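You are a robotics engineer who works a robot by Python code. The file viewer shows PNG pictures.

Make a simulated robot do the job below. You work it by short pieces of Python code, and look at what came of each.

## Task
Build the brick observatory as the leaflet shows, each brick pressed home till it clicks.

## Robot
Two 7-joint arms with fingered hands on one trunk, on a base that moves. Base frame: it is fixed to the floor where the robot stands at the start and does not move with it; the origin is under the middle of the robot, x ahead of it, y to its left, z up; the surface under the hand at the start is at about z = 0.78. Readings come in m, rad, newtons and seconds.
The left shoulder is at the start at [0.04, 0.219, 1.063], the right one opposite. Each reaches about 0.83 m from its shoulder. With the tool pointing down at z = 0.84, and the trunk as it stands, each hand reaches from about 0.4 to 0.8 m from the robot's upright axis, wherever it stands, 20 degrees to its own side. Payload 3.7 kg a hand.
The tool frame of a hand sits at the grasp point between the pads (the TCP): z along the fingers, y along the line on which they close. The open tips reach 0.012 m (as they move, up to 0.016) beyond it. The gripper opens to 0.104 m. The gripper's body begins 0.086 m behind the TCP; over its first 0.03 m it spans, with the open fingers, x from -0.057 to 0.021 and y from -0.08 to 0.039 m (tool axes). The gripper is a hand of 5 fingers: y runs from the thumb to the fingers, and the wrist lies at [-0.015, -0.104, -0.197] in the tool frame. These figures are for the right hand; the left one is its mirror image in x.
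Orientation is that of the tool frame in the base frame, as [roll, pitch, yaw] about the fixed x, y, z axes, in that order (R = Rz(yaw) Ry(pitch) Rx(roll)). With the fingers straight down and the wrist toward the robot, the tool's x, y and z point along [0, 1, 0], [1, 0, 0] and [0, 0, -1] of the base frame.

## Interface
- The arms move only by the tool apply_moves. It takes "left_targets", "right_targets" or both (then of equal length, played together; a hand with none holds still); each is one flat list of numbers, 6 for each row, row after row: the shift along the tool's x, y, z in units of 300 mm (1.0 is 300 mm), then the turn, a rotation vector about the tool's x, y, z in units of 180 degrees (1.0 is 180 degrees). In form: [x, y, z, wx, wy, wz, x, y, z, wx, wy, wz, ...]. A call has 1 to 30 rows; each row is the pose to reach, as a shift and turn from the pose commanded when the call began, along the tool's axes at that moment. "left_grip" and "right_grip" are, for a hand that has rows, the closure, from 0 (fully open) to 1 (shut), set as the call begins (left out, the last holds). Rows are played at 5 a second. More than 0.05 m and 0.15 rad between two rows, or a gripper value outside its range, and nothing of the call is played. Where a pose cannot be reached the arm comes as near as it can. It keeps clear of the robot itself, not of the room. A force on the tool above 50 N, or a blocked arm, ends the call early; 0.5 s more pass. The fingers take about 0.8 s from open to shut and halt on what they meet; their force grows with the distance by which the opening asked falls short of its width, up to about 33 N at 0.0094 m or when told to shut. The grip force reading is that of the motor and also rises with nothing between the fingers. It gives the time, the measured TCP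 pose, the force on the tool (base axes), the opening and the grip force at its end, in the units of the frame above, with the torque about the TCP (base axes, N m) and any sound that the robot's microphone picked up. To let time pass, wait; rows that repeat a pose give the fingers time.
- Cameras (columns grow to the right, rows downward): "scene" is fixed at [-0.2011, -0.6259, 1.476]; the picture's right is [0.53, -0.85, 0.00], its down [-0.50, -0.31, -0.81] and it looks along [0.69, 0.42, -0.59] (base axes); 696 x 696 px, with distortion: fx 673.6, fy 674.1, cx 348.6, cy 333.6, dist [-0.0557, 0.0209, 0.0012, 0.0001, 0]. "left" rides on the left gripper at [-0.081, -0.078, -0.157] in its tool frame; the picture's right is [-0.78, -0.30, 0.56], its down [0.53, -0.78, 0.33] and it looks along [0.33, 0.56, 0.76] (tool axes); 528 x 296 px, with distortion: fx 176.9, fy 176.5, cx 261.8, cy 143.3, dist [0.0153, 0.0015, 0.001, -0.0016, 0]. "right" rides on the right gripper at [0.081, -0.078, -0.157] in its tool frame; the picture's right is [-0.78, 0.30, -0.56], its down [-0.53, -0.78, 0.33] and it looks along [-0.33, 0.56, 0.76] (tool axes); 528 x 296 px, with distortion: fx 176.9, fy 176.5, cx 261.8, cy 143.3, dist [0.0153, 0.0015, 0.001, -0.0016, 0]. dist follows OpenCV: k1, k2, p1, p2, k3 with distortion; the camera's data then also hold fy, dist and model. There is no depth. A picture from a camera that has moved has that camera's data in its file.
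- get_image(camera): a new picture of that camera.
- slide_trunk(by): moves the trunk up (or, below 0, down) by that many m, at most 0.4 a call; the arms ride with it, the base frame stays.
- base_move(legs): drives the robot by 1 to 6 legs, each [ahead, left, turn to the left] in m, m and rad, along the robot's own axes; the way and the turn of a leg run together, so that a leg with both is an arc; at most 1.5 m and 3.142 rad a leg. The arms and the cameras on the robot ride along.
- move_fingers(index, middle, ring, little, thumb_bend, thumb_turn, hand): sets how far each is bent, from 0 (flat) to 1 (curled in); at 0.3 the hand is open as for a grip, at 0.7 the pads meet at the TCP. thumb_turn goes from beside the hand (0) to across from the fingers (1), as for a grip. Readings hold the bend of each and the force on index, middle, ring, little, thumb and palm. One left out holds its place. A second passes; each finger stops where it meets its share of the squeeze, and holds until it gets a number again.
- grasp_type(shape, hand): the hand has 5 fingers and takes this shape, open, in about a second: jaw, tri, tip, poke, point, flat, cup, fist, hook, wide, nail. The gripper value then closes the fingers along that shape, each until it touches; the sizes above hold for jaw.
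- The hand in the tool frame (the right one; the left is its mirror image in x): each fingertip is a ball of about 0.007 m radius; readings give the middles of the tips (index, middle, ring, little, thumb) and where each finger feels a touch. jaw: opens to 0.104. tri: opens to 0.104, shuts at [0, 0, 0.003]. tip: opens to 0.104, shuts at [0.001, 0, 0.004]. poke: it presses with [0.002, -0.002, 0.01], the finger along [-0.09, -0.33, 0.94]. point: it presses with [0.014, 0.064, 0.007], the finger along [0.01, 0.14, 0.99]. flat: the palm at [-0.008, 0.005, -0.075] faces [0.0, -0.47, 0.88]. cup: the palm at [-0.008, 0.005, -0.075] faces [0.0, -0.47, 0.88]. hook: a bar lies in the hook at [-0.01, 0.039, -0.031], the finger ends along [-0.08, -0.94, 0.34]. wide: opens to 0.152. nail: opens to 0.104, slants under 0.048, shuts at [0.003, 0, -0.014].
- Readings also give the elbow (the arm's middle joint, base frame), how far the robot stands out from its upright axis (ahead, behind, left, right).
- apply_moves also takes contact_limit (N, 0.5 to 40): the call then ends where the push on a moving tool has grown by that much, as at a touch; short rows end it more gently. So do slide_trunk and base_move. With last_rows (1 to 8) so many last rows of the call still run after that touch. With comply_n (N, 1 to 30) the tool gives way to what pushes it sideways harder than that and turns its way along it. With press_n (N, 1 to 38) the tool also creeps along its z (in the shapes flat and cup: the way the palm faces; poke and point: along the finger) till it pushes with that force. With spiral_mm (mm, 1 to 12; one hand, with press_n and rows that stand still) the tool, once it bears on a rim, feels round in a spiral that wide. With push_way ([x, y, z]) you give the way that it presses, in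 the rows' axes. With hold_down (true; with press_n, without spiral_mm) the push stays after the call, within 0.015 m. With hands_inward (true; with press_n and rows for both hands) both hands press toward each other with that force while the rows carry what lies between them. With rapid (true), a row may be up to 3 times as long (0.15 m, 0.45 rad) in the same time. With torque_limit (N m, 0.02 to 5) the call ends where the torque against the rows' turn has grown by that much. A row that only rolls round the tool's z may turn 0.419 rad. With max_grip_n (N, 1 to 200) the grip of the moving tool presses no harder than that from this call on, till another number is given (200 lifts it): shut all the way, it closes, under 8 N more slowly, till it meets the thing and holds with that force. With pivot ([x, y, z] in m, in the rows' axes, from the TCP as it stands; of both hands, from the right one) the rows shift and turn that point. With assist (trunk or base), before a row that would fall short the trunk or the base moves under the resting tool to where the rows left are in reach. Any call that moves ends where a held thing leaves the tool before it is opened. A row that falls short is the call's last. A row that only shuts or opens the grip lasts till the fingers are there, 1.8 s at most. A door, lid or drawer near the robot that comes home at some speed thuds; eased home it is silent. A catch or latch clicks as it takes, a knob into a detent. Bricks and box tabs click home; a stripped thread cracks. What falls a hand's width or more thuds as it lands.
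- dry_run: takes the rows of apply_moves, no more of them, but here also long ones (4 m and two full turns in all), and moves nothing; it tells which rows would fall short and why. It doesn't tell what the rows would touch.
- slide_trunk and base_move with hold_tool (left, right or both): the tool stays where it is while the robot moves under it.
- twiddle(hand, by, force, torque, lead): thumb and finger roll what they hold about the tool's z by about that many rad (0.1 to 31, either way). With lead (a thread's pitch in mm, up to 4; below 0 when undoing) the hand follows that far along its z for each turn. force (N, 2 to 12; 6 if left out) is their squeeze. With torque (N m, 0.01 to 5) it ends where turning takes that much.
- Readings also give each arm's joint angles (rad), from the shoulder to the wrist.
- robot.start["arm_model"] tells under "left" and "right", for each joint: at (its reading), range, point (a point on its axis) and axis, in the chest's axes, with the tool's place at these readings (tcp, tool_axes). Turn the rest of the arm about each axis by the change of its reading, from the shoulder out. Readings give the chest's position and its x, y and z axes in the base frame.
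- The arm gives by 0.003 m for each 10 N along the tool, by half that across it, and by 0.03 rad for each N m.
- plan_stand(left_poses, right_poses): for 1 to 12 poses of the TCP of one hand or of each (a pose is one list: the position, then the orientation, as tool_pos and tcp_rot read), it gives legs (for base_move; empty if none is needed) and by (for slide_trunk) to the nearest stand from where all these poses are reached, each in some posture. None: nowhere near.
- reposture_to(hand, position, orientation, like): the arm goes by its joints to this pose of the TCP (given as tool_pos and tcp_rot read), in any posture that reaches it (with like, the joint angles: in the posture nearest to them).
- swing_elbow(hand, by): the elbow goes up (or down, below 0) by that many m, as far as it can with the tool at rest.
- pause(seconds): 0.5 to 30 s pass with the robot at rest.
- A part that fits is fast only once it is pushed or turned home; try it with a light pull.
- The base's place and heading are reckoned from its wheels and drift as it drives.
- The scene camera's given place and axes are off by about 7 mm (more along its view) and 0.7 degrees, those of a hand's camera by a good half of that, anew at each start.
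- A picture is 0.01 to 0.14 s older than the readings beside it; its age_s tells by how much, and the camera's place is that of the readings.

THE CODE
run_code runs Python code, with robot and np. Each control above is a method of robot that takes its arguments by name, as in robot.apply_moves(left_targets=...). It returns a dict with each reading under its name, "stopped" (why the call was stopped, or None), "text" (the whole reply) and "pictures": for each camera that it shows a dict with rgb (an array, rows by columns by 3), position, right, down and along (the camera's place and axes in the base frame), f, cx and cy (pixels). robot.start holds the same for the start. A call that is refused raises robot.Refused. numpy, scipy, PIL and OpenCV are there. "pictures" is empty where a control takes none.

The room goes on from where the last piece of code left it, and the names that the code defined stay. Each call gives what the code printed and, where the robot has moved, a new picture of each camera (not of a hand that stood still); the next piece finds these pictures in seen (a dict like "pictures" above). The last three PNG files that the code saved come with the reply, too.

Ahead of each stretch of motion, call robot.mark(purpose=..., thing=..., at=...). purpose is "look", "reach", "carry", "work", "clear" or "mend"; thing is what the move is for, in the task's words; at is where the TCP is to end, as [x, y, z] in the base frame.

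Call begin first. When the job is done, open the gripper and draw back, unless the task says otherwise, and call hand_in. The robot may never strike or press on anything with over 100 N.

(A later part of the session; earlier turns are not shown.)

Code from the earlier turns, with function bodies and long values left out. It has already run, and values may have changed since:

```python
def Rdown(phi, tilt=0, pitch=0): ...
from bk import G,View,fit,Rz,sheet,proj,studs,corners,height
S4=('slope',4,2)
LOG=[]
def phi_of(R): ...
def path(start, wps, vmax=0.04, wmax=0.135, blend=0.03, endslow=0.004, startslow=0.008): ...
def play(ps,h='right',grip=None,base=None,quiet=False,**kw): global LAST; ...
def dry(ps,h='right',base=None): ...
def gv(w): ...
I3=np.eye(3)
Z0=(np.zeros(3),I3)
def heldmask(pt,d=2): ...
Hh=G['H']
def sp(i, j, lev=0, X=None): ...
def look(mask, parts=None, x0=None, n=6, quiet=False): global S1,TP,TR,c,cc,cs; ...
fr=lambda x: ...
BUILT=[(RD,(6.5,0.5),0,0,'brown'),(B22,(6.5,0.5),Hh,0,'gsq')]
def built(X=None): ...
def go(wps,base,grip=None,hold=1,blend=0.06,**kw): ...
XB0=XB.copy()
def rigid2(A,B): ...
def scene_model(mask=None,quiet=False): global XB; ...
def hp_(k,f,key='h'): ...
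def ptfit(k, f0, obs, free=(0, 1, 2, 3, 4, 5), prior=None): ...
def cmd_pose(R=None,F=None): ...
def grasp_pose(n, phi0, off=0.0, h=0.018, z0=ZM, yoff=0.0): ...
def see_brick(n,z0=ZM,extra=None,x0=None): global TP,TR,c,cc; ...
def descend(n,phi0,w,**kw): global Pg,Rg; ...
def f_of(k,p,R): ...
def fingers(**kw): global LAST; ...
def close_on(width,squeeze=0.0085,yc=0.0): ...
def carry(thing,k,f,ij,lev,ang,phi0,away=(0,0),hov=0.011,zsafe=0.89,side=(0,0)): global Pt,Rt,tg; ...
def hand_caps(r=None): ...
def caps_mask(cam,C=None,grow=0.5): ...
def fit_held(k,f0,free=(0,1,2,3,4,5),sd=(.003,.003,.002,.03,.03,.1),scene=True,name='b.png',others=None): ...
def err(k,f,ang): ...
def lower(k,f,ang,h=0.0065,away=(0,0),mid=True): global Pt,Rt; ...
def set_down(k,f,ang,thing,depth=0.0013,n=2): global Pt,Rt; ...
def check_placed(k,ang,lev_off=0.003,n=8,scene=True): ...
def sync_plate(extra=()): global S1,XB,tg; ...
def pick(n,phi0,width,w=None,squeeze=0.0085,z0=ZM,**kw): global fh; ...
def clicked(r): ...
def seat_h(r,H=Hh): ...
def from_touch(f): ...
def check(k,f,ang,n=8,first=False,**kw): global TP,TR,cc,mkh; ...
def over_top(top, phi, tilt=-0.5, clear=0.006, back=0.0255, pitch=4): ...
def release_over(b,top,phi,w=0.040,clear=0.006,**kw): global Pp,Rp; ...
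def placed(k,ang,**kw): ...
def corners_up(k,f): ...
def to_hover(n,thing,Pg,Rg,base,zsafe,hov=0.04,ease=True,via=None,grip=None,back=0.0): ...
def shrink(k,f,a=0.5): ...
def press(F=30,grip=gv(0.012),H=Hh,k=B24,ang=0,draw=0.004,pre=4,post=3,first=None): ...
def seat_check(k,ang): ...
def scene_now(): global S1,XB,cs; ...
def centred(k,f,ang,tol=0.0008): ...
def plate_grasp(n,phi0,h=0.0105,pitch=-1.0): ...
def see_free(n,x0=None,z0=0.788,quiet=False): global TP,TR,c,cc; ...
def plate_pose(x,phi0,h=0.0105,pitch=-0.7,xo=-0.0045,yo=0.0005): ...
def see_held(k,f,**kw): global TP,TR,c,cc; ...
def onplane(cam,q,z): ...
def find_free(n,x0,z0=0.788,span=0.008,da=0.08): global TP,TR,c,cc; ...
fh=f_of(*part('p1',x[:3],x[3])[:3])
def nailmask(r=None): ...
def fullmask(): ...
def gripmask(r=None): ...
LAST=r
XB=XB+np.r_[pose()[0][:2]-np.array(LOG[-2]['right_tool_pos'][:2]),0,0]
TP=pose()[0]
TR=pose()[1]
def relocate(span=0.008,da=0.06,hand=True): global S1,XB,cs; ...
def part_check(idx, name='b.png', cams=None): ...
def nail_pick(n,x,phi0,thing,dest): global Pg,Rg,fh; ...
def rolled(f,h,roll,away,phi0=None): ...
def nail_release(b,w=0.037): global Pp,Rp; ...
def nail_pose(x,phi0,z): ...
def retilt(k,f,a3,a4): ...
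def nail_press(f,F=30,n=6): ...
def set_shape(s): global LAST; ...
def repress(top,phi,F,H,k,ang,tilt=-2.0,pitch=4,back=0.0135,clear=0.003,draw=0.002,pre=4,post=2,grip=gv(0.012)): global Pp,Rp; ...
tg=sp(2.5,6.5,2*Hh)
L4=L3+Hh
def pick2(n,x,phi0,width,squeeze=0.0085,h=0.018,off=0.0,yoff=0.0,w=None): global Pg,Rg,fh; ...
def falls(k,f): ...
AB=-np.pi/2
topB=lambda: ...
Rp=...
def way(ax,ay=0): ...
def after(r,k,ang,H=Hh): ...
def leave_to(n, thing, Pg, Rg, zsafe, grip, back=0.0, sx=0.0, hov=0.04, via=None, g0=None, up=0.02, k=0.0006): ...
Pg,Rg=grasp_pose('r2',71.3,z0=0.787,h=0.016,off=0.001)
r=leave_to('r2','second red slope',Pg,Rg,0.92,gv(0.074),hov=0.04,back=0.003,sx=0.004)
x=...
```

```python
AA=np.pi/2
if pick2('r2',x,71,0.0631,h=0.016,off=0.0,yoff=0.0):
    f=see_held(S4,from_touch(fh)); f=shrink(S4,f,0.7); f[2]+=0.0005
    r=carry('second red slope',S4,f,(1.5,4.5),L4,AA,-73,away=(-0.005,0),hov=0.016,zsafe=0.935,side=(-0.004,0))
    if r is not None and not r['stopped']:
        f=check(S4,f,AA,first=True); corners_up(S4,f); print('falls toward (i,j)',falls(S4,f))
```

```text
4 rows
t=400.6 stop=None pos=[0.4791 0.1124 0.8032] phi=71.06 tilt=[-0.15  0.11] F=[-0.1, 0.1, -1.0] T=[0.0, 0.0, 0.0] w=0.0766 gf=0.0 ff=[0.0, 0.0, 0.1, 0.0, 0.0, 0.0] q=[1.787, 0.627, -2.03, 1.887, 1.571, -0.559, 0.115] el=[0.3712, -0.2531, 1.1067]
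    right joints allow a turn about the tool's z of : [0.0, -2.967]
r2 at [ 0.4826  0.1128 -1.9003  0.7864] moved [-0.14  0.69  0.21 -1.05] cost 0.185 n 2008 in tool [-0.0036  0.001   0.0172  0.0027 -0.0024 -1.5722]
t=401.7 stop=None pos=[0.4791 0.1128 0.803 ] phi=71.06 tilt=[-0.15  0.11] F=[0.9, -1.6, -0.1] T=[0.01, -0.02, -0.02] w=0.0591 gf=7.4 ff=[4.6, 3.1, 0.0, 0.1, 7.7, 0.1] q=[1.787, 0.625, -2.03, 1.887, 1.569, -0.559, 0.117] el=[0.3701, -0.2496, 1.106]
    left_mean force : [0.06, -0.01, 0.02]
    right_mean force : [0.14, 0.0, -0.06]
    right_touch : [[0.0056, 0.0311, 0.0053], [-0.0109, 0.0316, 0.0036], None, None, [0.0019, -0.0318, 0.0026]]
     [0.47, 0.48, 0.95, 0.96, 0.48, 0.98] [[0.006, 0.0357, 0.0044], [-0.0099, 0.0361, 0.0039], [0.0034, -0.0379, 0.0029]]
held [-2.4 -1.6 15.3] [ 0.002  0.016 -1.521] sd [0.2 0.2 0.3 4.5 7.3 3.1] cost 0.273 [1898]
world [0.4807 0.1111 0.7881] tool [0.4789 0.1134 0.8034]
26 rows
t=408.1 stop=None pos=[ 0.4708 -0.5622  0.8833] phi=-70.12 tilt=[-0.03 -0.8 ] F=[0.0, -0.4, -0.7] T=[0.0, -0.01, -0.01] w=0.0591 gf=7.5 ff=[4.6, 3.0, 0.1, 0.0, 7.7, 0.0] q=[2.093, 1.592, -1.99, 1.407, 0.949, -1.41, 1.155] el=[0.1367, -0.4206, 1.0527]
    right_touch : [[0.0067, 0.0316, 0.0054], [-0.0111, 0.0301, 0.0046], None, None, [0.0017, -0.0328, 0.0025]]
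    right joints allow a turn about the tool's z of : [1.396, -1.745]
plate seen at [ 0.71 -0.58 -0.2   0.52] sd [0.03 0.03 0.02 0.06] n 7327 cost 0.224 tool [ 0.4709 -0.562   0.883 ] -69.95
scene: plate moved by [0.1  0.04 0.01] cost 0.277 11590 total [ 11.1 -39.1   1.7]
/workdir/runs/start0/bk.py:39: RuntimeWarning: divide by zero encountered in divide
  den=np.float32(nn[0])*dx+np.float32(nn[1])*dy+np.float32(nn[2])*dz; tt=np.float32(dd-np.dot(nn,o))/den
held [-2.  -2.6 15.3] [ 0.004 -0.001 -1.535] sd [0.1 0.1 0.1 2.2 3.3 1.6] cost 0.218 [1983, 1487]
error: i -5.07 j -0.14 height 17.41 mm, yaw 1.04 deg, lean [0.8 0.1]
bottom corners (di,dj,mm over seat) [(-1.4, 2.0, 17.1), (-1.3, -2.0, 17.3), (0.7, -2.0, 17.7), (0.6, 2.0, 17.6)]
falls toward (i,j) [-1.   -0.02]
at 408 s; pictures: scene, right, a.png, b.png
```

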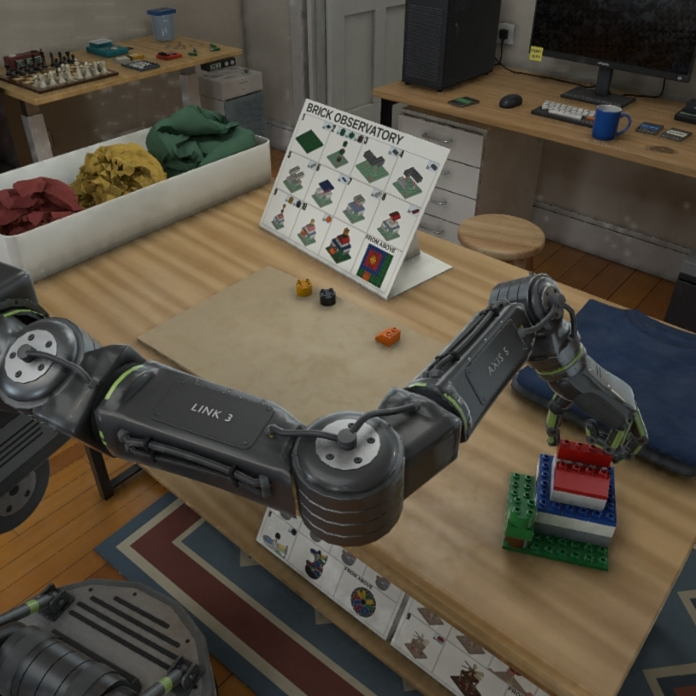

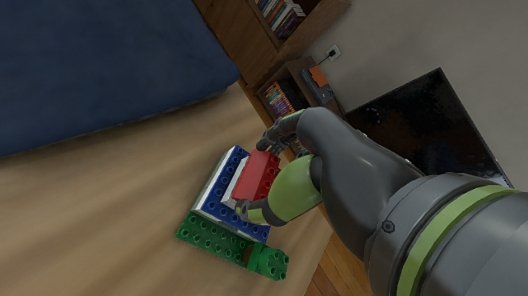

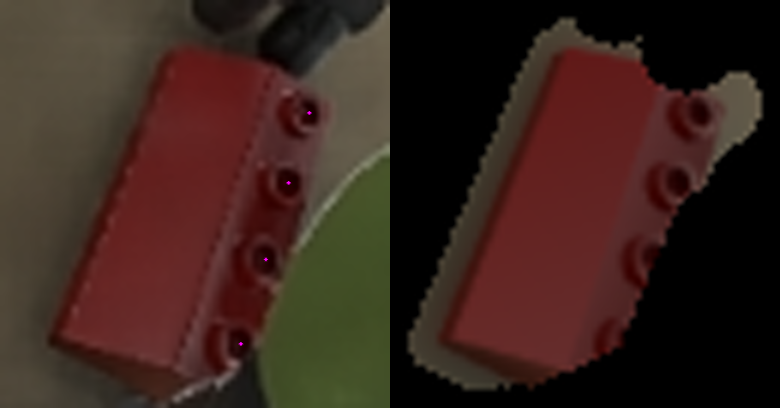

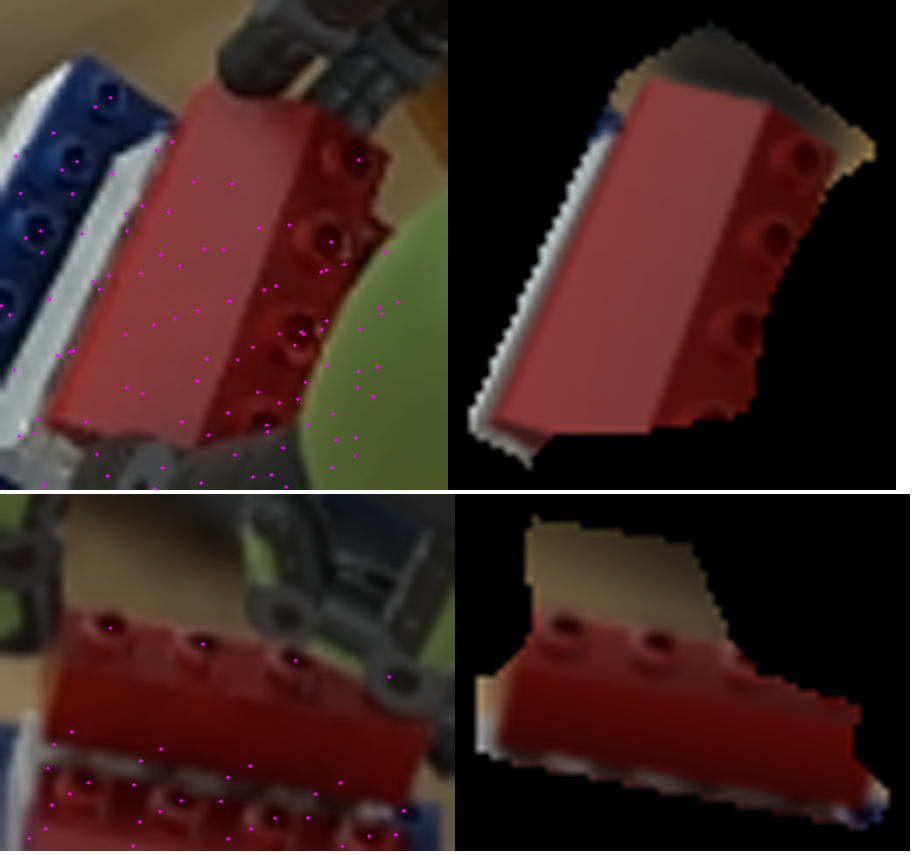

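```python
r=lower(S4,f,AA,h=0.0068,away=(-0.002,0))
f=check(S4,f,AA); e,ya=err(S4,f,AA)
if np.abs(e[:2]).max()<0.0015:
    b=set_down(S4,f,AA,'second red slope')
    f=check(S4,f,AA); ok=centred(S4,f,AA); corners_up(S4,f)
```

```text
2 rows
t=409.0 stop=None pos=[ 0.4665 -0.5628  0.8721] phi=-71.09 tilt=[-0.32 -0.17] F=[0.4, 0.4, -0.4] T=[0.0, 0.0, 0.01] w=0.0591 gf=7.6 ff=[4.6, 3.0, 0.0, 0.0, 7.8, 0.1] q=[2.075, 1.616, -1.997, 1.429, 0.935, -1.388, 1.19] el=[0.1297, -0.4257, 1.048]
    right_touch : [[0.0062, 0.0309, 0.0053], [-0.0117, 0.03, 0.0039], None, None, [0.0024, -0.0329, 0.0028]]
    right joints allow a turn about the tool's z of : [1.396, -1.745]
plate seen at [-0.05  0.9  -0.43  0.09] sd [0.02 0.03 0.02 0.06] n 7768 cost 0.215 tool [ 0.4664 -0.5637  0.8727] -70.71
scene: plate moved by [-0.37 -0.22 -0.23] cost 0.286 10960 total [ 10.7 -39.3   1.4]
held [-2.3 -2.7 15.5] [ 0.008 -0.013 -1.533] sd [0.1 0.1 0.1 2.4 3.6 1.6] cost 0.197 [1955, 1419]
error: i -0.13 j 0.12 height 6.84 mm, yaw 0.16 deg, lean [0.9 0.2]
error: i -0.13 j 0.12 height 6.84 mm, yaw 0.16 deg, lean [0.9 0.2]
t=409.6 stop=None pos=[ 0.4667 -0.5632  0.8686] phi=-71.44 tilt=[-0.26  0.69] F=[-0.1, 0.3, 2.9] T=[0.0, -0.02, 0.04] w=0.0591 gf=7.7 ff=[5.2, 3.5, 0.0, 0.1, 7.7, 0.0] q=[2.07, 1.621, -1.998, 1.431, 0.939, -1.374, 1.208] el=[0.1279, -0.4223, 1.0478]
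    right_touch : [[0.0073, 0.0311, 0.0047], [-0.0111, 0.0296, 0.004], None, None, [0.0018, -0.0333, 0.0033]]
    right joints allow a turn about the tool's z of : [1.396, -1.92]
plate seen at [ 0.59  0.35 -0.18 -0.28] sd [0.02 0.03 0.02 0.06] n 7700 cost 0.215 tool [ 0.4661 -0.564   0.8693] -71.31
scene: plate moved by [-0.21 -0.15 -0.08] cost 0.285 10847 total [ 10.5 -39.5   1.3]
held [-2.1 -2.8 15. ] [ 0.015 -0.003 -1.542] sd [0.1 0.1 0.1 2.  2.8 1.3] cost 0.187 [1960, 1404]
error: i -0.59 j -0.11 height 3.90 mm, yaw 0.33 deg, lean [-0.4 -0.7]
worst corner off by 0.79 mm; height 3.9
bottom corners (di,dj,mm over seat) [(-1.0, 2.0, 3.7), (-1.0, -2.0, 4.4), (1.0, -2.0, 4.1), (1.0, 2.0, 3.4)]
at 410 s; pictures: scene, right, b.png
```

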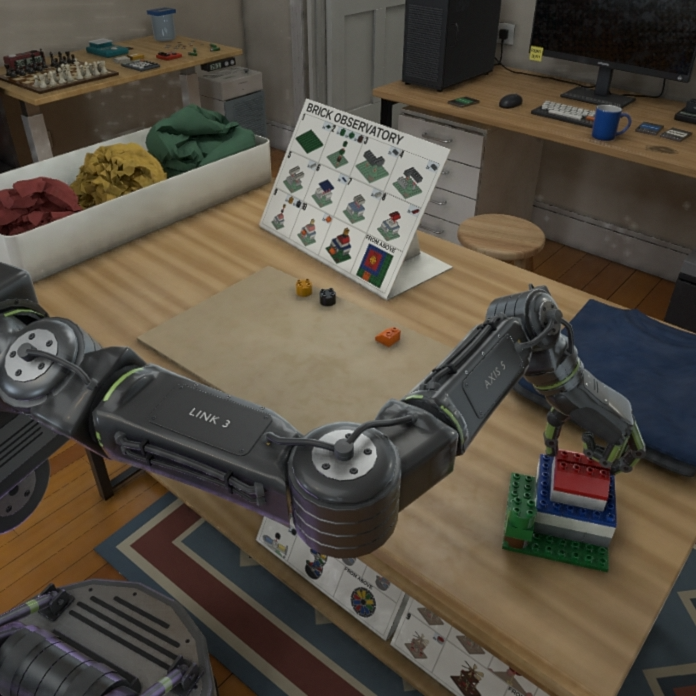

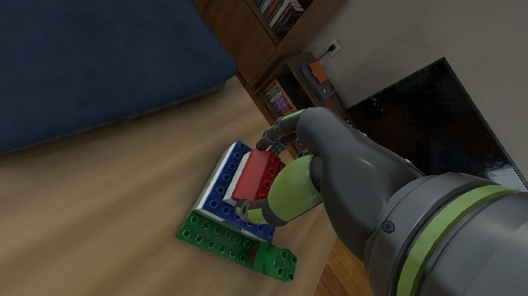

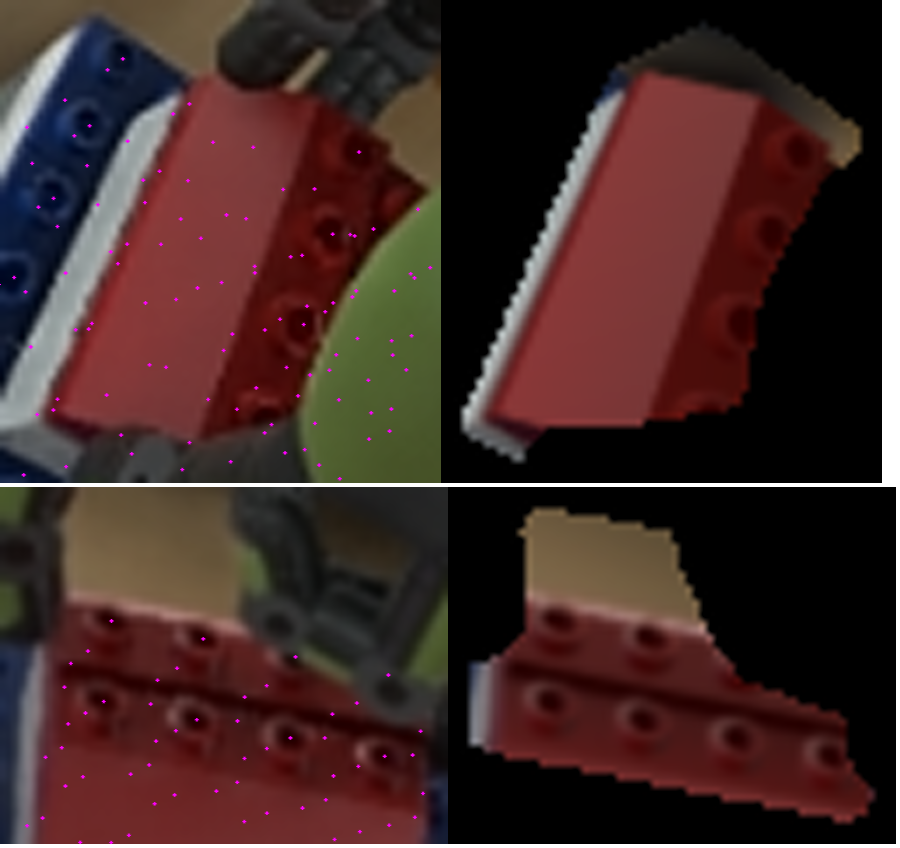

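```python
ph=np.degrees(XB[2])-90
topA=lambda:tg+[0,0,Hh+0.0035]+Rz(XB[2])@[0.0027,0,0]
r=release_over(b,topA(),ph,w=0.072,clear=0.008,back=0.0125,pitch=4,tilt=0.0)
f=placed(S4,AA); ok=centred(S4,f,AA,tol=0.001); corners_up(S4,f)
if ok:
    Pp,Rp=over_top(topA(),np.degrees(XB[2])-90,tilt=0.0,clear=0.0005,back=0.012,pitch=4)
    r=play([(np.r_[Pp[:2],TP[2]],Rp)]*2+[(Pp+[0,0,0.004],Rp),(Pp,Rp)],base=(TP,TR),grip=gv(0.012))
    robot.mark(purpose='work',thing='second red slope, press it home',at=(Pp-[0,0,0.006]).tolist())
    r=play([(np.zeros(3),I3)]*4,base=Z0,press_n=20,push_way=way(2)); f=after(r,S4,AA)
```

```text
t=411.2 stop=None pos=[ 0.4625 -0.549   0.8977] phi=-73.79 tilt=[ 4.16 -0.11] F=[0.2, -0.2, -0.7] T=[-0.02, 0.04, -0.03] w=0.0741 gf=0.0 ff=[0.1, 0.0, 0.1, 0.0, 0.0, 0.1] q=[2.096, 1.583, -1.925, 1.4, 1.002, -1.518, 1.169] el=[0.1364, -0.4228, 1.055]
    right joints allow a turn about the tool's z of : [1.222, -1.92]
scene: plate moved by [-0.76  0.1  -0.01] cost 0.298 10875 total [  9.8 -39.4   1.3]
plate seen at [ 0.35  0.47 -0.18 -0.64] sd [0.03 0.04 0.02 0.08] n 5019 cost 0.207 tool [ 0.4627 -0.5506  0.8983] -73.58
held [-3.4 14.3 43.3] [-0.067  0.02  -1.577] sd [0.  0.  0.  1.2 2.  0.9] cost 0.12 [1924, 2054]
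error: i -0.70 j 0.08 height 3.76 mm, yaw 0.14 deg, lean [-1.  -0.6]
press pose off by [-0.8282  0.0441 -0.5113] tips [[0.0091, 0.043, 0.0038], [-0.0093, 0.044, 0.0039], [-0.0001, -0.0447, 0.0024]]
worst corner off by 0.79 mm; height 3.76
bottom corners (di,dj,mm over seat) [(-1.0, 2.0, 3.9), (-1.0, -2.0, 4.2), (1.0, -2.0, 3.6), (1.0, 2.0, 3.3)]
t=412.5 stop=None pos=[ 0.4604 -0.5496  0.8897] phi=-73.79 tilt=[ 4.16 -0.11] F=[0.1, 0.3, 0.4] T=[-0.01, 0.04, -0.01] w=0.0167 gf=10.4 ff=[0.0, 0.1, 0.0, 0.0, 0.0, 0.1] q=[2.08, 1.595, -1.93, 1.412, 1.0, -1.501, 1.182] el=[0.1354, -0.4219, 1.0495]
    right joints allow a turn about the tool's z of : [1.396, -1.92]
t=413.8 stop=None pos=[ 0.4601 -0.5499  0.8835] phi=-73.67 tilt=[3.47 0.  ] F=[-1.8, -2.4, 16.2] T=[-0.1, 0.17, 0.01] w=0.0121 gf=0.0 ff=[0.0, 16.4, 0.0, 0.0, 0.0, 0.0] q=[2.058, 1.597, -1.937, 1.414, 0.997, -1.473, 1.201] el=[0.1354, -0.4219, 1.0495]
    left_mean force : [-0.19, 0.23, -0.07]
    right_mean force : [-0.99, -1.7, 9.91]
    right_touch : [None, [-0.0106, 0.0044, 0.0081], None, None, None]
    right joints allow a turn about the tool's z of : [1.396, -1.92]
click False F on hand in tool [ -2.4   1.8 -16.2] tips [[0.0092, 0.0122, 0.0044], [-0.0092, 0.0083, 0.0008], [-0.0002, -0.0148, 0.0027]]
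plate seen at [ 0.49  0.23 -0.08 -0.19] sd [0.03 0.03 0.02 0.07] n 5938 cost 0.215 tool [ 0.46   -0.5504  0.8836] -73.63
touch over seat [np.float64(1.8)] touch (i,j) mm from centre [[9.0, -8.1]]
scene: plate moved by [-0.01  0.01  0.  ] cost 0.296 10841 total [  9.7 -39.4   1.3]
plate seen at [ 0.48  0.22 -0.08  0.02] sd [0.03 0.03 0.02 0.07] n 6186 cost 0.217 tool [ 0.46   -0.5504  0.8834] -73.63
held [-1.9 14.2 30.7] [-0.076  0.011 -1.576] sd [0.1 0.1 0.1 4.3 5.7 2.5] cost 0.235 [648, 1364]
error: i 0.31 j 0.28 height 1.56 mm, yaw -0.02 deg, lean [-0.9  0.7]
bottom corners (di,dj,mm over seat) [(-1.0, 2.0, 2.2), (-1.0, -2.0, 1.3), (1.0, -2.0, 0.9), (1.0, 2.0, 1.9)]
at 414 s; pictures: scene, right, b.png
```

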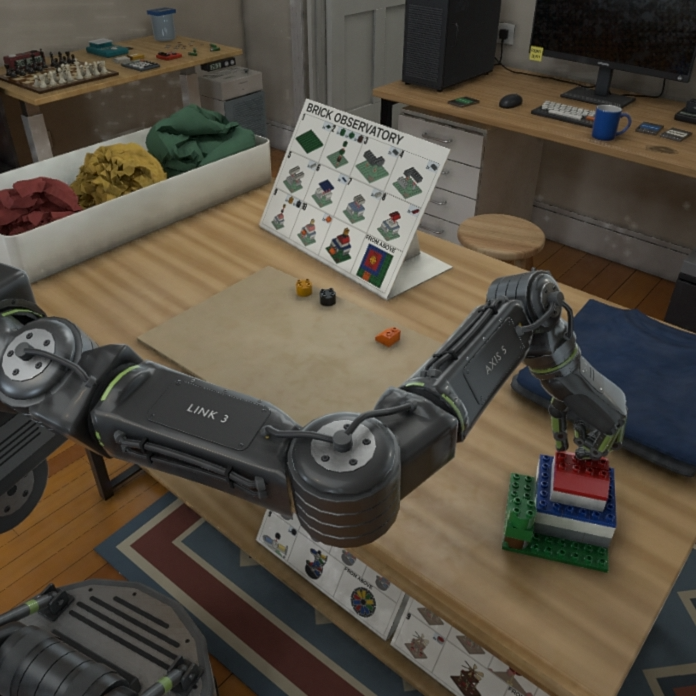

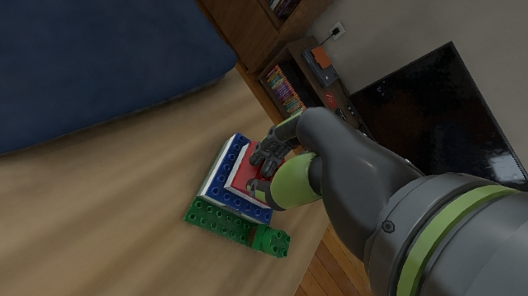

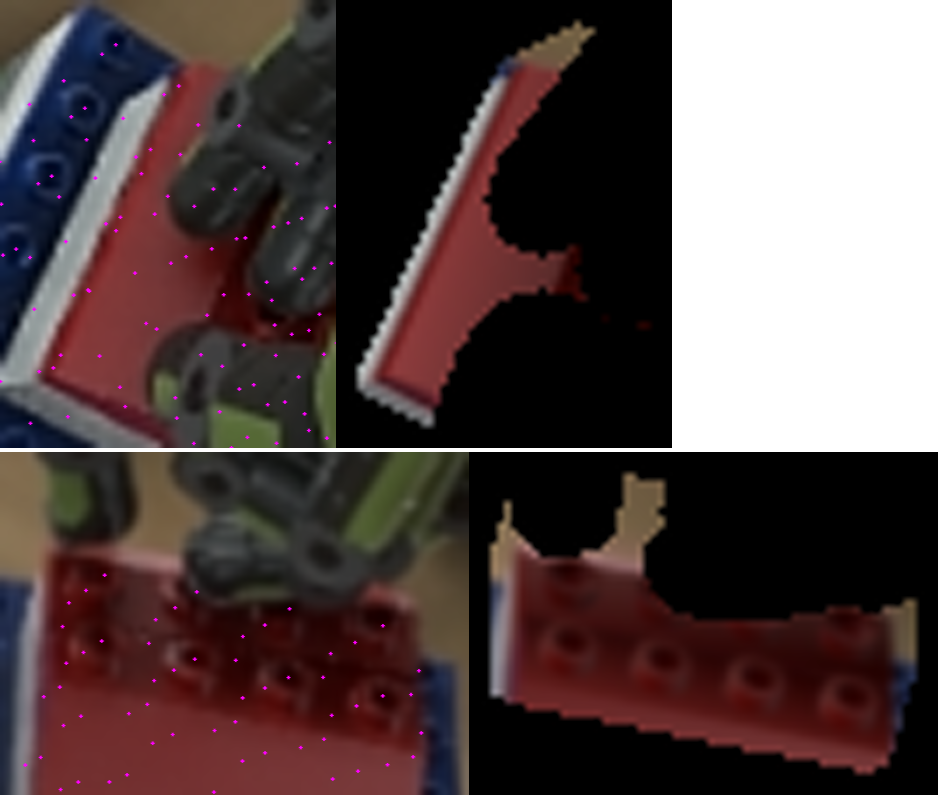

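```python
import inspect
names=[n for n,v in globals().items() if callable(v) and getattr(v,'__module__',None) in (None,'__main__',globals().get('__name__')) and inspect.isfunction(v)]
after(r,S4,AA); print(BUILT and [(b[1:],) for b in BUILT]); print(XB,XB0)
```

```text
click False F on hand in tool [ -2.4   1.8 -16.2] tips [[0.0092, 0.0122, 0.0044], [-0.0092, 0.0083, 0.0008], [-0.0002, -0.0148, 0.0027]]
plate seen at [ 0.51  0.24 -0.07 -0.06] sd [0.03 0.03 0.02 0.07] n 6088 cost 0.217 tool [ 0.46   -0.5504  0.8834] -73.65
touch over seat [np.float64(1.7)] touch (i,j) mm from centre [[9.0, -8.1]]
scene: plate moved by [-0.01  0.   -0.  ] cost 0.297 10841 total [  9.7 -39.4   1.3]
plate seen at [ 0.52  0.24 -0.08  0.12] sd [0.03 0.03 0.02 0.07] n 6186 cost 0.215 tool [ 0.46   -0.5504  0.8833] -73.63
held [-1.8 14.  30.4] [-0.073  0.018 -1.574] sd [0.1 0.1 0.1 4.5 6.3 2.6] cost 0.235 [648, 1382]
error: i 0.23 j 0.16 height 1.69 mm, yaw -0.10 deg, lean [-1.2  0.4]
bottom corners (di,dj,mm over seat) [(-1.0, 2.0, 2.4), (-1.0, -2.0, 1.6), (1.0, -2.0, 1.0), (1.0, 2.0, 1.8)]
[(((6.5, 0.5), 0, 0, 'brown'),), (((6.5, 0.5), 0.018938879999999998, 0, 'gsq'),), (((6.5, 0.5), 0.037877759999999996, 0, 'ground'),), (((4.5, 3.5), 0, 1.5707963267948966, 'gB'),), (((1.5, 2.5), 0, 0, 'gA'),), (((3.5, 6.5), 0, 0, 'gC'),), (((0.5, 5.5), 0, 1.5707963267948966, 'gD'),), (((4.5, 4.5), 0.018938879999999998, 1.5707963267948966, 'w6a'),), (((0.5, 4.5), 0.018938879999999998, 1.5707963267948966, 'w6b'),), (((2.5, 2.5), 0.037877759999999996, 0, 'p1'),), (((2.5, 4.5), 0.037877759999999996, 0, 'p2'),), (((2.5, 6.5), 0.037877759999999996, 0, 'p3'),), (((3.5, 4.5), 0.044190719999999996, 1.5707963267948966, 'w4a'),), (((1.5, 4.5), 0.044190719999999996, 1.5707963267948966, 'w4b'),), (((3.5, 4.5), 0.0631296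, -1.5707963267948966, 'r1'),)]
[ 0.4271 -0.5563  0.2903  0.7809] [ 0.4173 -0.5169  0.267   0.7809]
at 414 s; pictures: b.png
```

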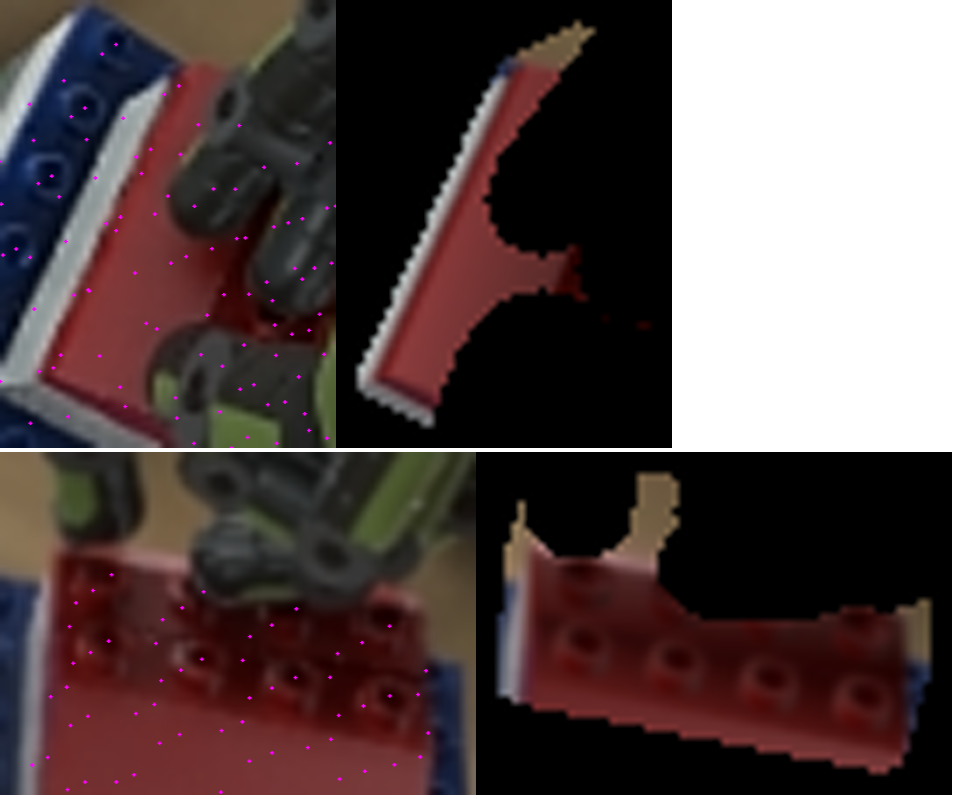

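```python
for l in LOG[-26:]:
    print(l.get('time'),l['right_tool_pos'],l['right_wrist_force'],l['right_finger forces'],l.get('right_touch'),l.get('heard'),l['right_bend'][:2])
print(G, tg, Pp, phi_of(Rp))
```

```text
364.3 [0.4623, -0.5516, 0.8559] [0.6, -0.7, -0.3] [4.9, 3.1, 0.0, 0.1, 8.0, 0.0] [[0.0062, 0.0282, 0.0047], [-0.0107, 0.027, 0.0025], None, None, [0.0022, -0.0361, 0.0031]] None [0.5, 0.51]
365.1 [0.4626, -0.5521, 0.8519] [-1.2, -1.3, 4.3] [4.9, 3.3, 0.1, 0.0, 8.0, 0.1] [[0.0059, 0.0281, 0.0041], [-0.0109, 0.0275, 0.0031], None, None, [0.0017, -0.0366, 0.0027]] None [0.5, 0.51]
366.7 [0.4589, -0.5366, 0.8776] [0.2, 0.3, 0.3] [0.0, 0.0, 0.0, 0.1, 0.0, 0.1] None None [0.42, 0.42]
369.6 [0.4563, -0.5328, 0.8657] [-6.8, -3.0, 33.4] [22.8, 9.8, 0.0, 0.1, 0.0, 0.1] [[0.0071, 0.01, 0.0102], [-0.0118, 0.009, 0.0099], None, None, None] None [0.7, 0.68]
371.1 [0.4566, -0.5333, 0.8664] [-3.8, 5.9, 35.5] [22.1, 13.5, 0.0, 0.0, 0.0, 0.1] [[0.0075, 0.0126, 0.0114], [-0.0093, 0.0095, 0.0103], None, None, None] click [0.69, 0.67]
372.4 [0.4496, -0.5291, 0.8867] [-0.6, -0.1, -0.2] [0.0, 0.0, 0.1, 0.0, 0.0, 0.0] None None [0.62, 0.64]
376.1 [0.6209, -0.2429, 0.8411] [0.3, -0.5, -0.6] [0.1, 0.1, 0.0, 0.0, 0.0, 0.0] None None [0.43, 0.43]
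378.3 [0.6229, -0.2536, 0.8123] [-0.2, -0.3, 0.9] [0.1, 0.0, 0.0, 0.0, 0.0, 0.1] None None [0.43, 0.43]
379.0 [0.6205, -0.2518, 0.8024] [0.2, 0.3, 0.6] [0.0, 0.0, 0.1, 0.0, 0.0, 0.0] None None [0.43, 0.43]
380.1 [0.6212, -0.252, 0.8041] [-0.3, -0.3, 0.8] [4.2, 3.4, 0.1, 0.1, 7.1, 0.1] [[0.0057, 0.0298, 0.0041], [-0.0099, 0.0294, 0.004], None, None, [0.0022, -0.0343, 0.0029]] None [0.49, 0.49]
384.4 [0.4324, -0.564, 0.8781] [-0.1, -0.1, 0.4] [3.8, 3.3, 0.0, 0.1, 7.2, 0.0] [[0.0056, 0.0278, 0.0041], [-0.0104, 0.0278, 0.0035], None, None, [0.002, -0.0349, 0.003]] None [0.49, 0.5]
385.3 [0.4327, -0.5656, 0.8685] [-1.2, -0.6, 3.5] [3.8, 3.7, 0.0, 0.0, 7.2, 0.0] [[0.0062, 0.0275, 0.0035], [-0.0105, 0.0269, 0.0033], None, None, [0.0019, -0.0355, 0.0028]] None [0.5, 0.5]
386.9 [0.4261, -0.5523, 0.8991] [-0.4, -1.2, 0.5] [0.0, 0.1, 0.0, 0.1, 0.0, 0.0] None None [0.42, 0.42]
388.1 [0.4244, -0.5512, 0.8896] [-0.5, 0.7, 0.4] [0.0, 0.0, 0.0, 0.0, 0.1, 0.0] None None [0.64, 0.65]
389.4 [0.4245, -0.5513, 0.8842] [0.9, -1.0, 16.1] [16.5, 0.1, 0.0, 0.0, 0.0, 0.1] [[0.0066, 0.0113, 0.0095], None, None, None, None] None [0.68, 0.65]
391.1 [0.4233, -0.5523, 0.8804] [2.3, -1.2, 33.6] [35.4, 0.0, 0.0, 0.1, 1.1, 0.1] [[0.008, 0.0112, 0.0101], None, None, None, [0.002, -0.0171, 0.013]] click [0.69, 0.65]
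393.1 [0.4214, -0.5517, 0.898] [-0.5, -0.5, 1.1] [0.0, 0.1, 0.0, 0.0, 0.1, 0.1] None None [0.65, 0.65]
399.1 [0.4846, 0.1121, 0.8406] [0.5, 0.1, -0.2] [0.1, 0.0, 0.1, 0.0, 0.1, 0.1] None None [0.41, 0.41]
400.6 [0.4791, 0.1124, 0.8032] [-0.1, 0.1, -1.0] [0.0, 0.0, 0.1, 0.0, 0.0, 0.0] None None [0.41, 0.41]
401.7 [0.4791, 0.1128, 0.803] [0.9, -1.6, -0.1] [4.6, 3.1, 0.0, 0.1, 7.7, 0.1] [[0.0056, 0.0311, 0.0053], [-0.0109, 0.0316, 0.0036], None, None, [0.0019, -0.0318, 0.0026]] None [0.47, 0.48]
408.1 [0.4708, -0.5622, 0.8833] [0.0, -0.4, -0.7] [4.6, 3.0, 0.1, 0.0, 7.7, 0.0] [[0.0067, 0.0316, 0.0054], [-0.0111, 0.0301, 0.0046], None, None, [0.0017, -0.0328, 0.0025]] None [0.48, 0.49]
409.0 [0.4665, -0.5628, 0.8721] [0.4, 0.4, -0.4] [4.6, 3.0, 0.0, 0.0, 7.8, 0.1] [[0.0062, 0.0309, 0.0053], [-0.0117, 0.03, 0.0039], None, None, [0.0024, -0.0329, 0.0028]] None [0.48, 0.49]
409.6 [0.4667, -0.5632, 0.8686] [-0.1, 0.3, 2.9] [5.2, 3.5, 0.0, 0.1, 7.7, 0.0] [[0.0073, 0.0311, 0.0047], [-0.0111, 0.0296, 0.004], None, None, [0.0018, -0.0333, 0.0033]] None [0.48, 0.49]
411.2 [0.4625, -0.549, 0.8977] [0.2, -0.2, -0.7] [0.1, 0.0, 0.1, 0.0, 0.0, 0.1] None None [0.42, 0.42]
412.5 [0.4604, -0.5496, 0.8897] [0.1, 0.3, 0.4] [0.0, 0.1, 0.0, 0.0, 0.0, 0.1] None None [0.67, 0.67]
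413.8 [0.4601, -0.5499, 0.8835] [-1.8, -2.4, 16.2] [0.0, 16.4, 0.0, 0.0, 0.0, 0.0] [None, [-0.0106, 0.0044, 0.0081], None, None, None] None [0.66, 0.71]
{'p': 0.015782400000000002, 'H': 0.018938879999999998, 'hp': 0.00631296, 'hb': 0.00631296, 'rs': 0.004636080000000001, 'hs': 0.00414288, 'ri': 0.0029592000000000004, 'lip': 0.0054252, 'gap': 0.0001, 'dh': 0.0034524000000000004} [ 0.4618 -0.5624  0.8503] [ 0.4612 -0.5509  0.8902] -73.36606484270672
at 414 s; pictures: none, as the robot has not moved
```

```python
robot.mark(purpose='work',thing='second red slope',at=(TP-[0,0,0.004]).tolist())
e=np.zeros(3)
r=play([(e,I3)]*7,base=Z0,press_n=36,push_way=way(8,10))
f=after(r,S4,AA); print(r.get('heard'), r['right_bend'])
```

```text
t=415.7 stop=None pos=[ 0.4619 -0.5504  0.8805] phi=-73.39 tilt=[ 3.01 -0.11] F=[-8.6, -4.3, 35.2] T=[-0.3, 0.47, -0.01] w=0.0127 gf=0.0 ff=[0.0, 34.9, 0.0, 0.0, 0.3, 0.1] q=[2.037, 1.583, -1.946, 1.391, 1.002, -1.443, 1.199] el=[0.1387, -0.4205, 1.0566]
    left_mean force : [-0.01, 0.14, -0.1]
    right_mean force : [-6.83, -4.09, 30.8]
    right_touch : [None, [-0.0129, 0.0041, 0.0069], None, None, None]
    right joints allow a turn about the tool's z of : [1.396, -1.92]
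    heard : click
click True F on hand in tool [ -9.5   1.7 -35.2] tips [[0.0092, 0.0122, 0.0044], [-0.0095, 0.0084, 0.0], [-0.0002, -0.0148, 0.0027]]
plate seen at [ 0.59  0.45 -0.14  0.39] sd [0.03 0.03 0.02 0.07] n 6242 cost 0.197 tool [ 0.4615 -0.5516  0.8808] -73.28
touch over seat [np.float64(0.3)] touch (i,j) mm from centre [[10.1, -6.6]]
scene: plate moved by [0.1  0.04 0.  ] cost 0.302 10841 total [  9.8 -39.3   1.3]
plate seen at [ 0.44  0.41 -0.17  0.42] sd [0.03 0.03 0.02 0.07] n 6411 cost 0.215 tool [ 0.4617 -0.5516  0.8807] -73.26
held [-3.  12.  29.2] [-0.043  0.018 -1.569] sd [0.1 0.1 0.1 2.9 4.9 1.8] cost 0.219 [627, 1388]
error: i 0.23 j 0.06 height 0.64 mm, yaw -0.04 deg, lean [-0.7 -0.8]
bottom corners (di,dj,mm over seat) [(-1.0, 2.0, 0.6), (-1.0, -2.0, 1.2), (1.0, -2.0, 0.7), (1.0, 2.0, 0.1)]
click [0.66, 0.71, 0.95, 0.96, 0.66, 1.0]
at 416 s; pictures: scene, right, b.png
```

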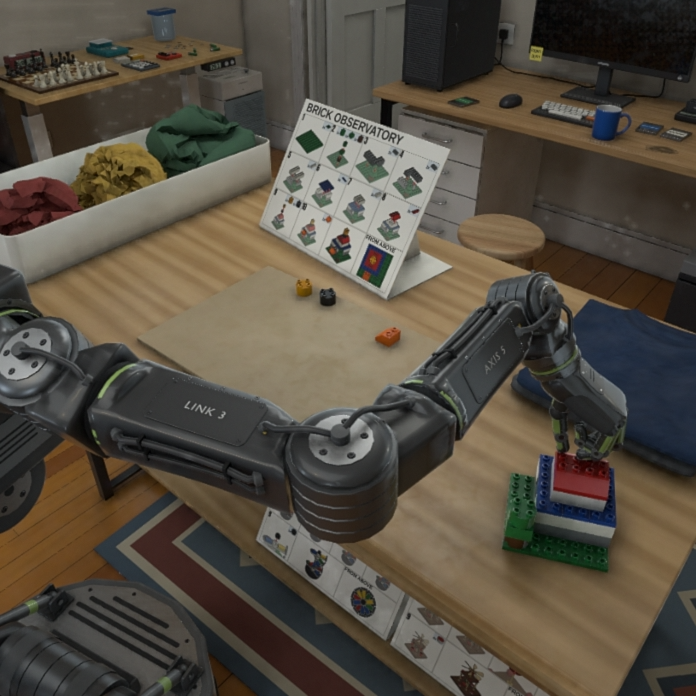

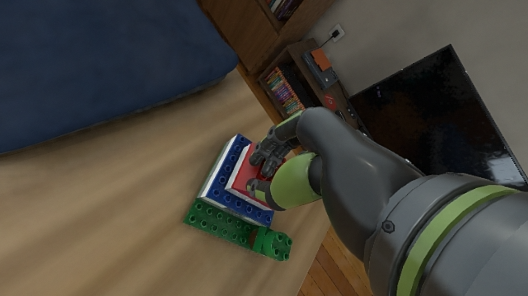

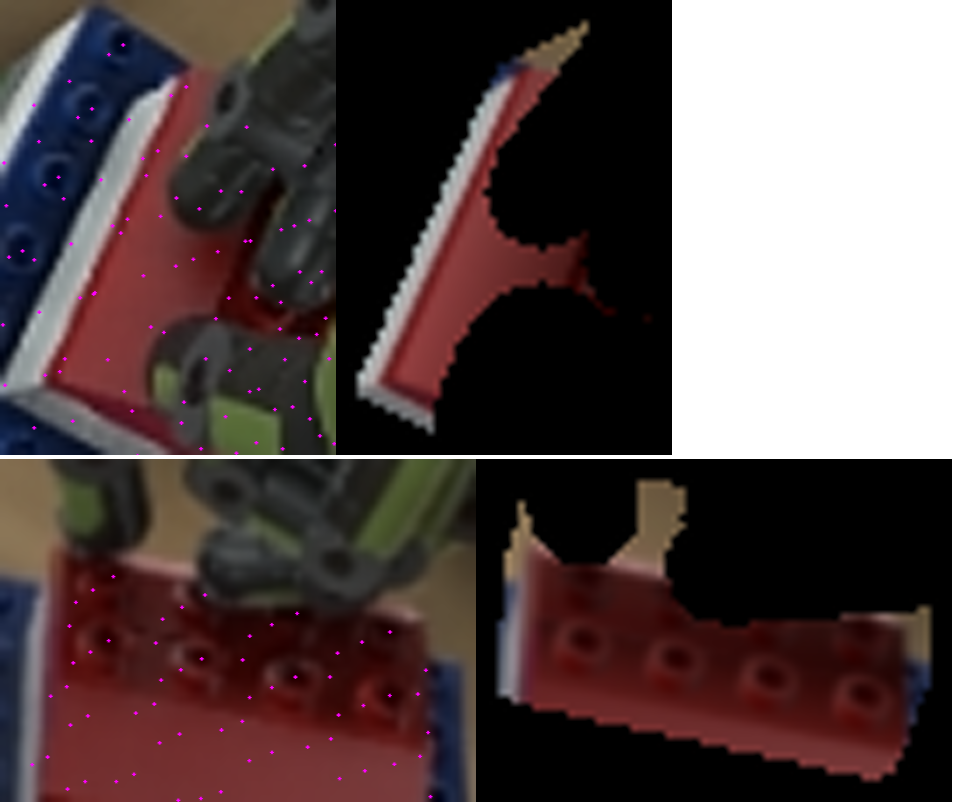

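```python
BUILT.append((S4,(1.5,4.5),L4,AA,'r2'))
d=np.array([-0.007,0.026,0]); P_before=TP.copy(); XB_before=XB.copy()
robot.mark(purpose='mend',thing='baseplate, back toward its place',at=(TP+d+[0,0,0.006]).tolist())
dt=Rp.T@d
ps=[(np.zeros(3),I3)]*2+[(dt*t,I3) for t in(0.06,0.2,0.4,0.6,0.8,0.94,1,1)]
r=play(ps,base=Z0,press_n=7,push_way=way(5,0))
print(r.get('heard'),r['right_bend'])
```

```text
t=418.1 stop=None pos=[ 0.4562 -0.526   0.8851] phi=-73.27 tilt=[ 4.22 -0.  ] F=[0.2, -1.0, 0.5] T=[0.03, 0.0, 0.02] w=0.0119 gf=0.1 ff=[0.0, 0.6, 0.1, 0.0, 0.0, 0.1] q=[2.044, 1.63, -1.895, 1.531, 0.991, -1.539, 1.248] el=[0.1254, -0.4242, 1.0465]
    right_touch : [None, [-0.0091, 0.0091, 0.0111], None, None, None]
    right joints allow a turn about the tool's z of : [1.571, -2.094]
None [0.66, 0.68, 0.95, 0.96, 0.66, 1.0]
at 418 s; pictures: scene, right, left
```

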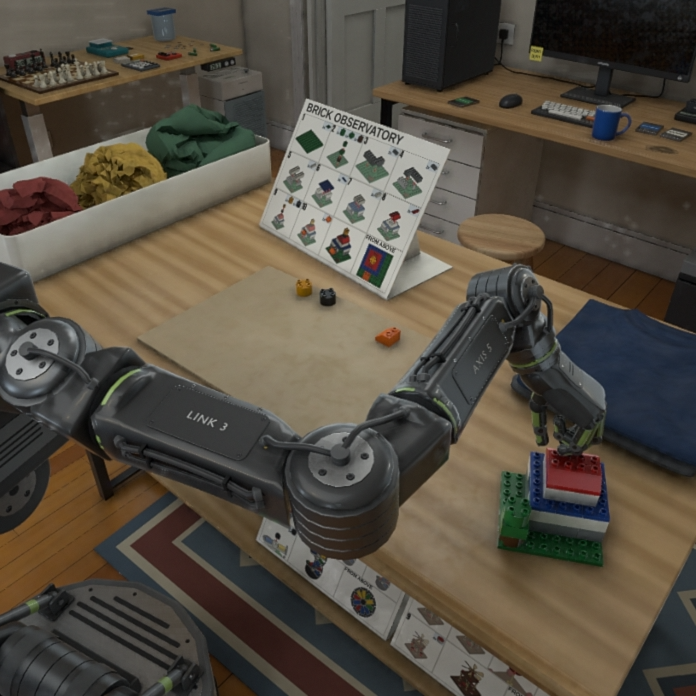

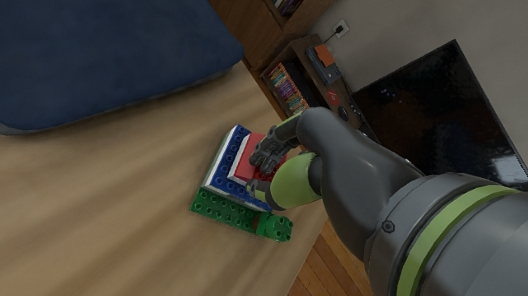

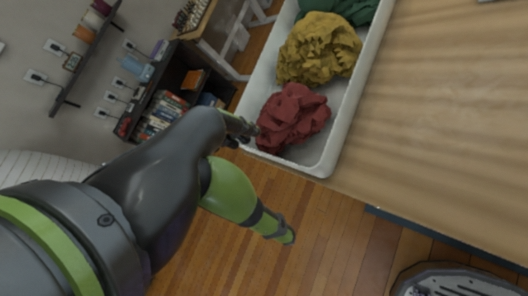

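```python
XB=XB_before+np.array([-0.002,0.014,0,0]); relocate(span=0.012,da=0.05)
look(fullmask(),built,n=4)
print((XB-XB0)*[1000,1000,57.3,1000])
part_check(len(built())-1); part_check(len(built())-2)
print('touch',[((-(Rz(XB[2]).T@(TP+TR@t-sp(2.5,4.5,L4+Hh))))*1000).round(1) for t in r['right_touch'] if t is not None])
```

```text
coarse [ 0.4174  0.004  -0.004   0.05  ]
scene: plate moved by [-0.   -0.01 -0.01] cost 0.32 12088 -> total from start [ 10.3 -29.8   4.5]
plate seen at [ 1.29  0.34 -0.12  0.05] sd [0.03 0.04 0.02 0.07] n 5939 cost 0.224 tool [ 0.4541 -0.5266  0.8847] -73.13
[ 10.2672 -29.7946   4.5422   0.    ]
r2 corners [(-1.0, 2.0, 1.1), (-1.0, -2.0, 2.2), (1.0, -2.0, 1.2), (1.0, 2.0, 0.1)] cost 0.641
r1 corners [(1.0, -2.0, 1.0), (1.0, 2.0, 0.3), (-1.0, 2.0, -0.4), (-1.0, -2.0, 0.4)] cost 0.178
touch [array([ -6.5, -17.9,  -3.7])]
at 418 s; pictures: c.png
```

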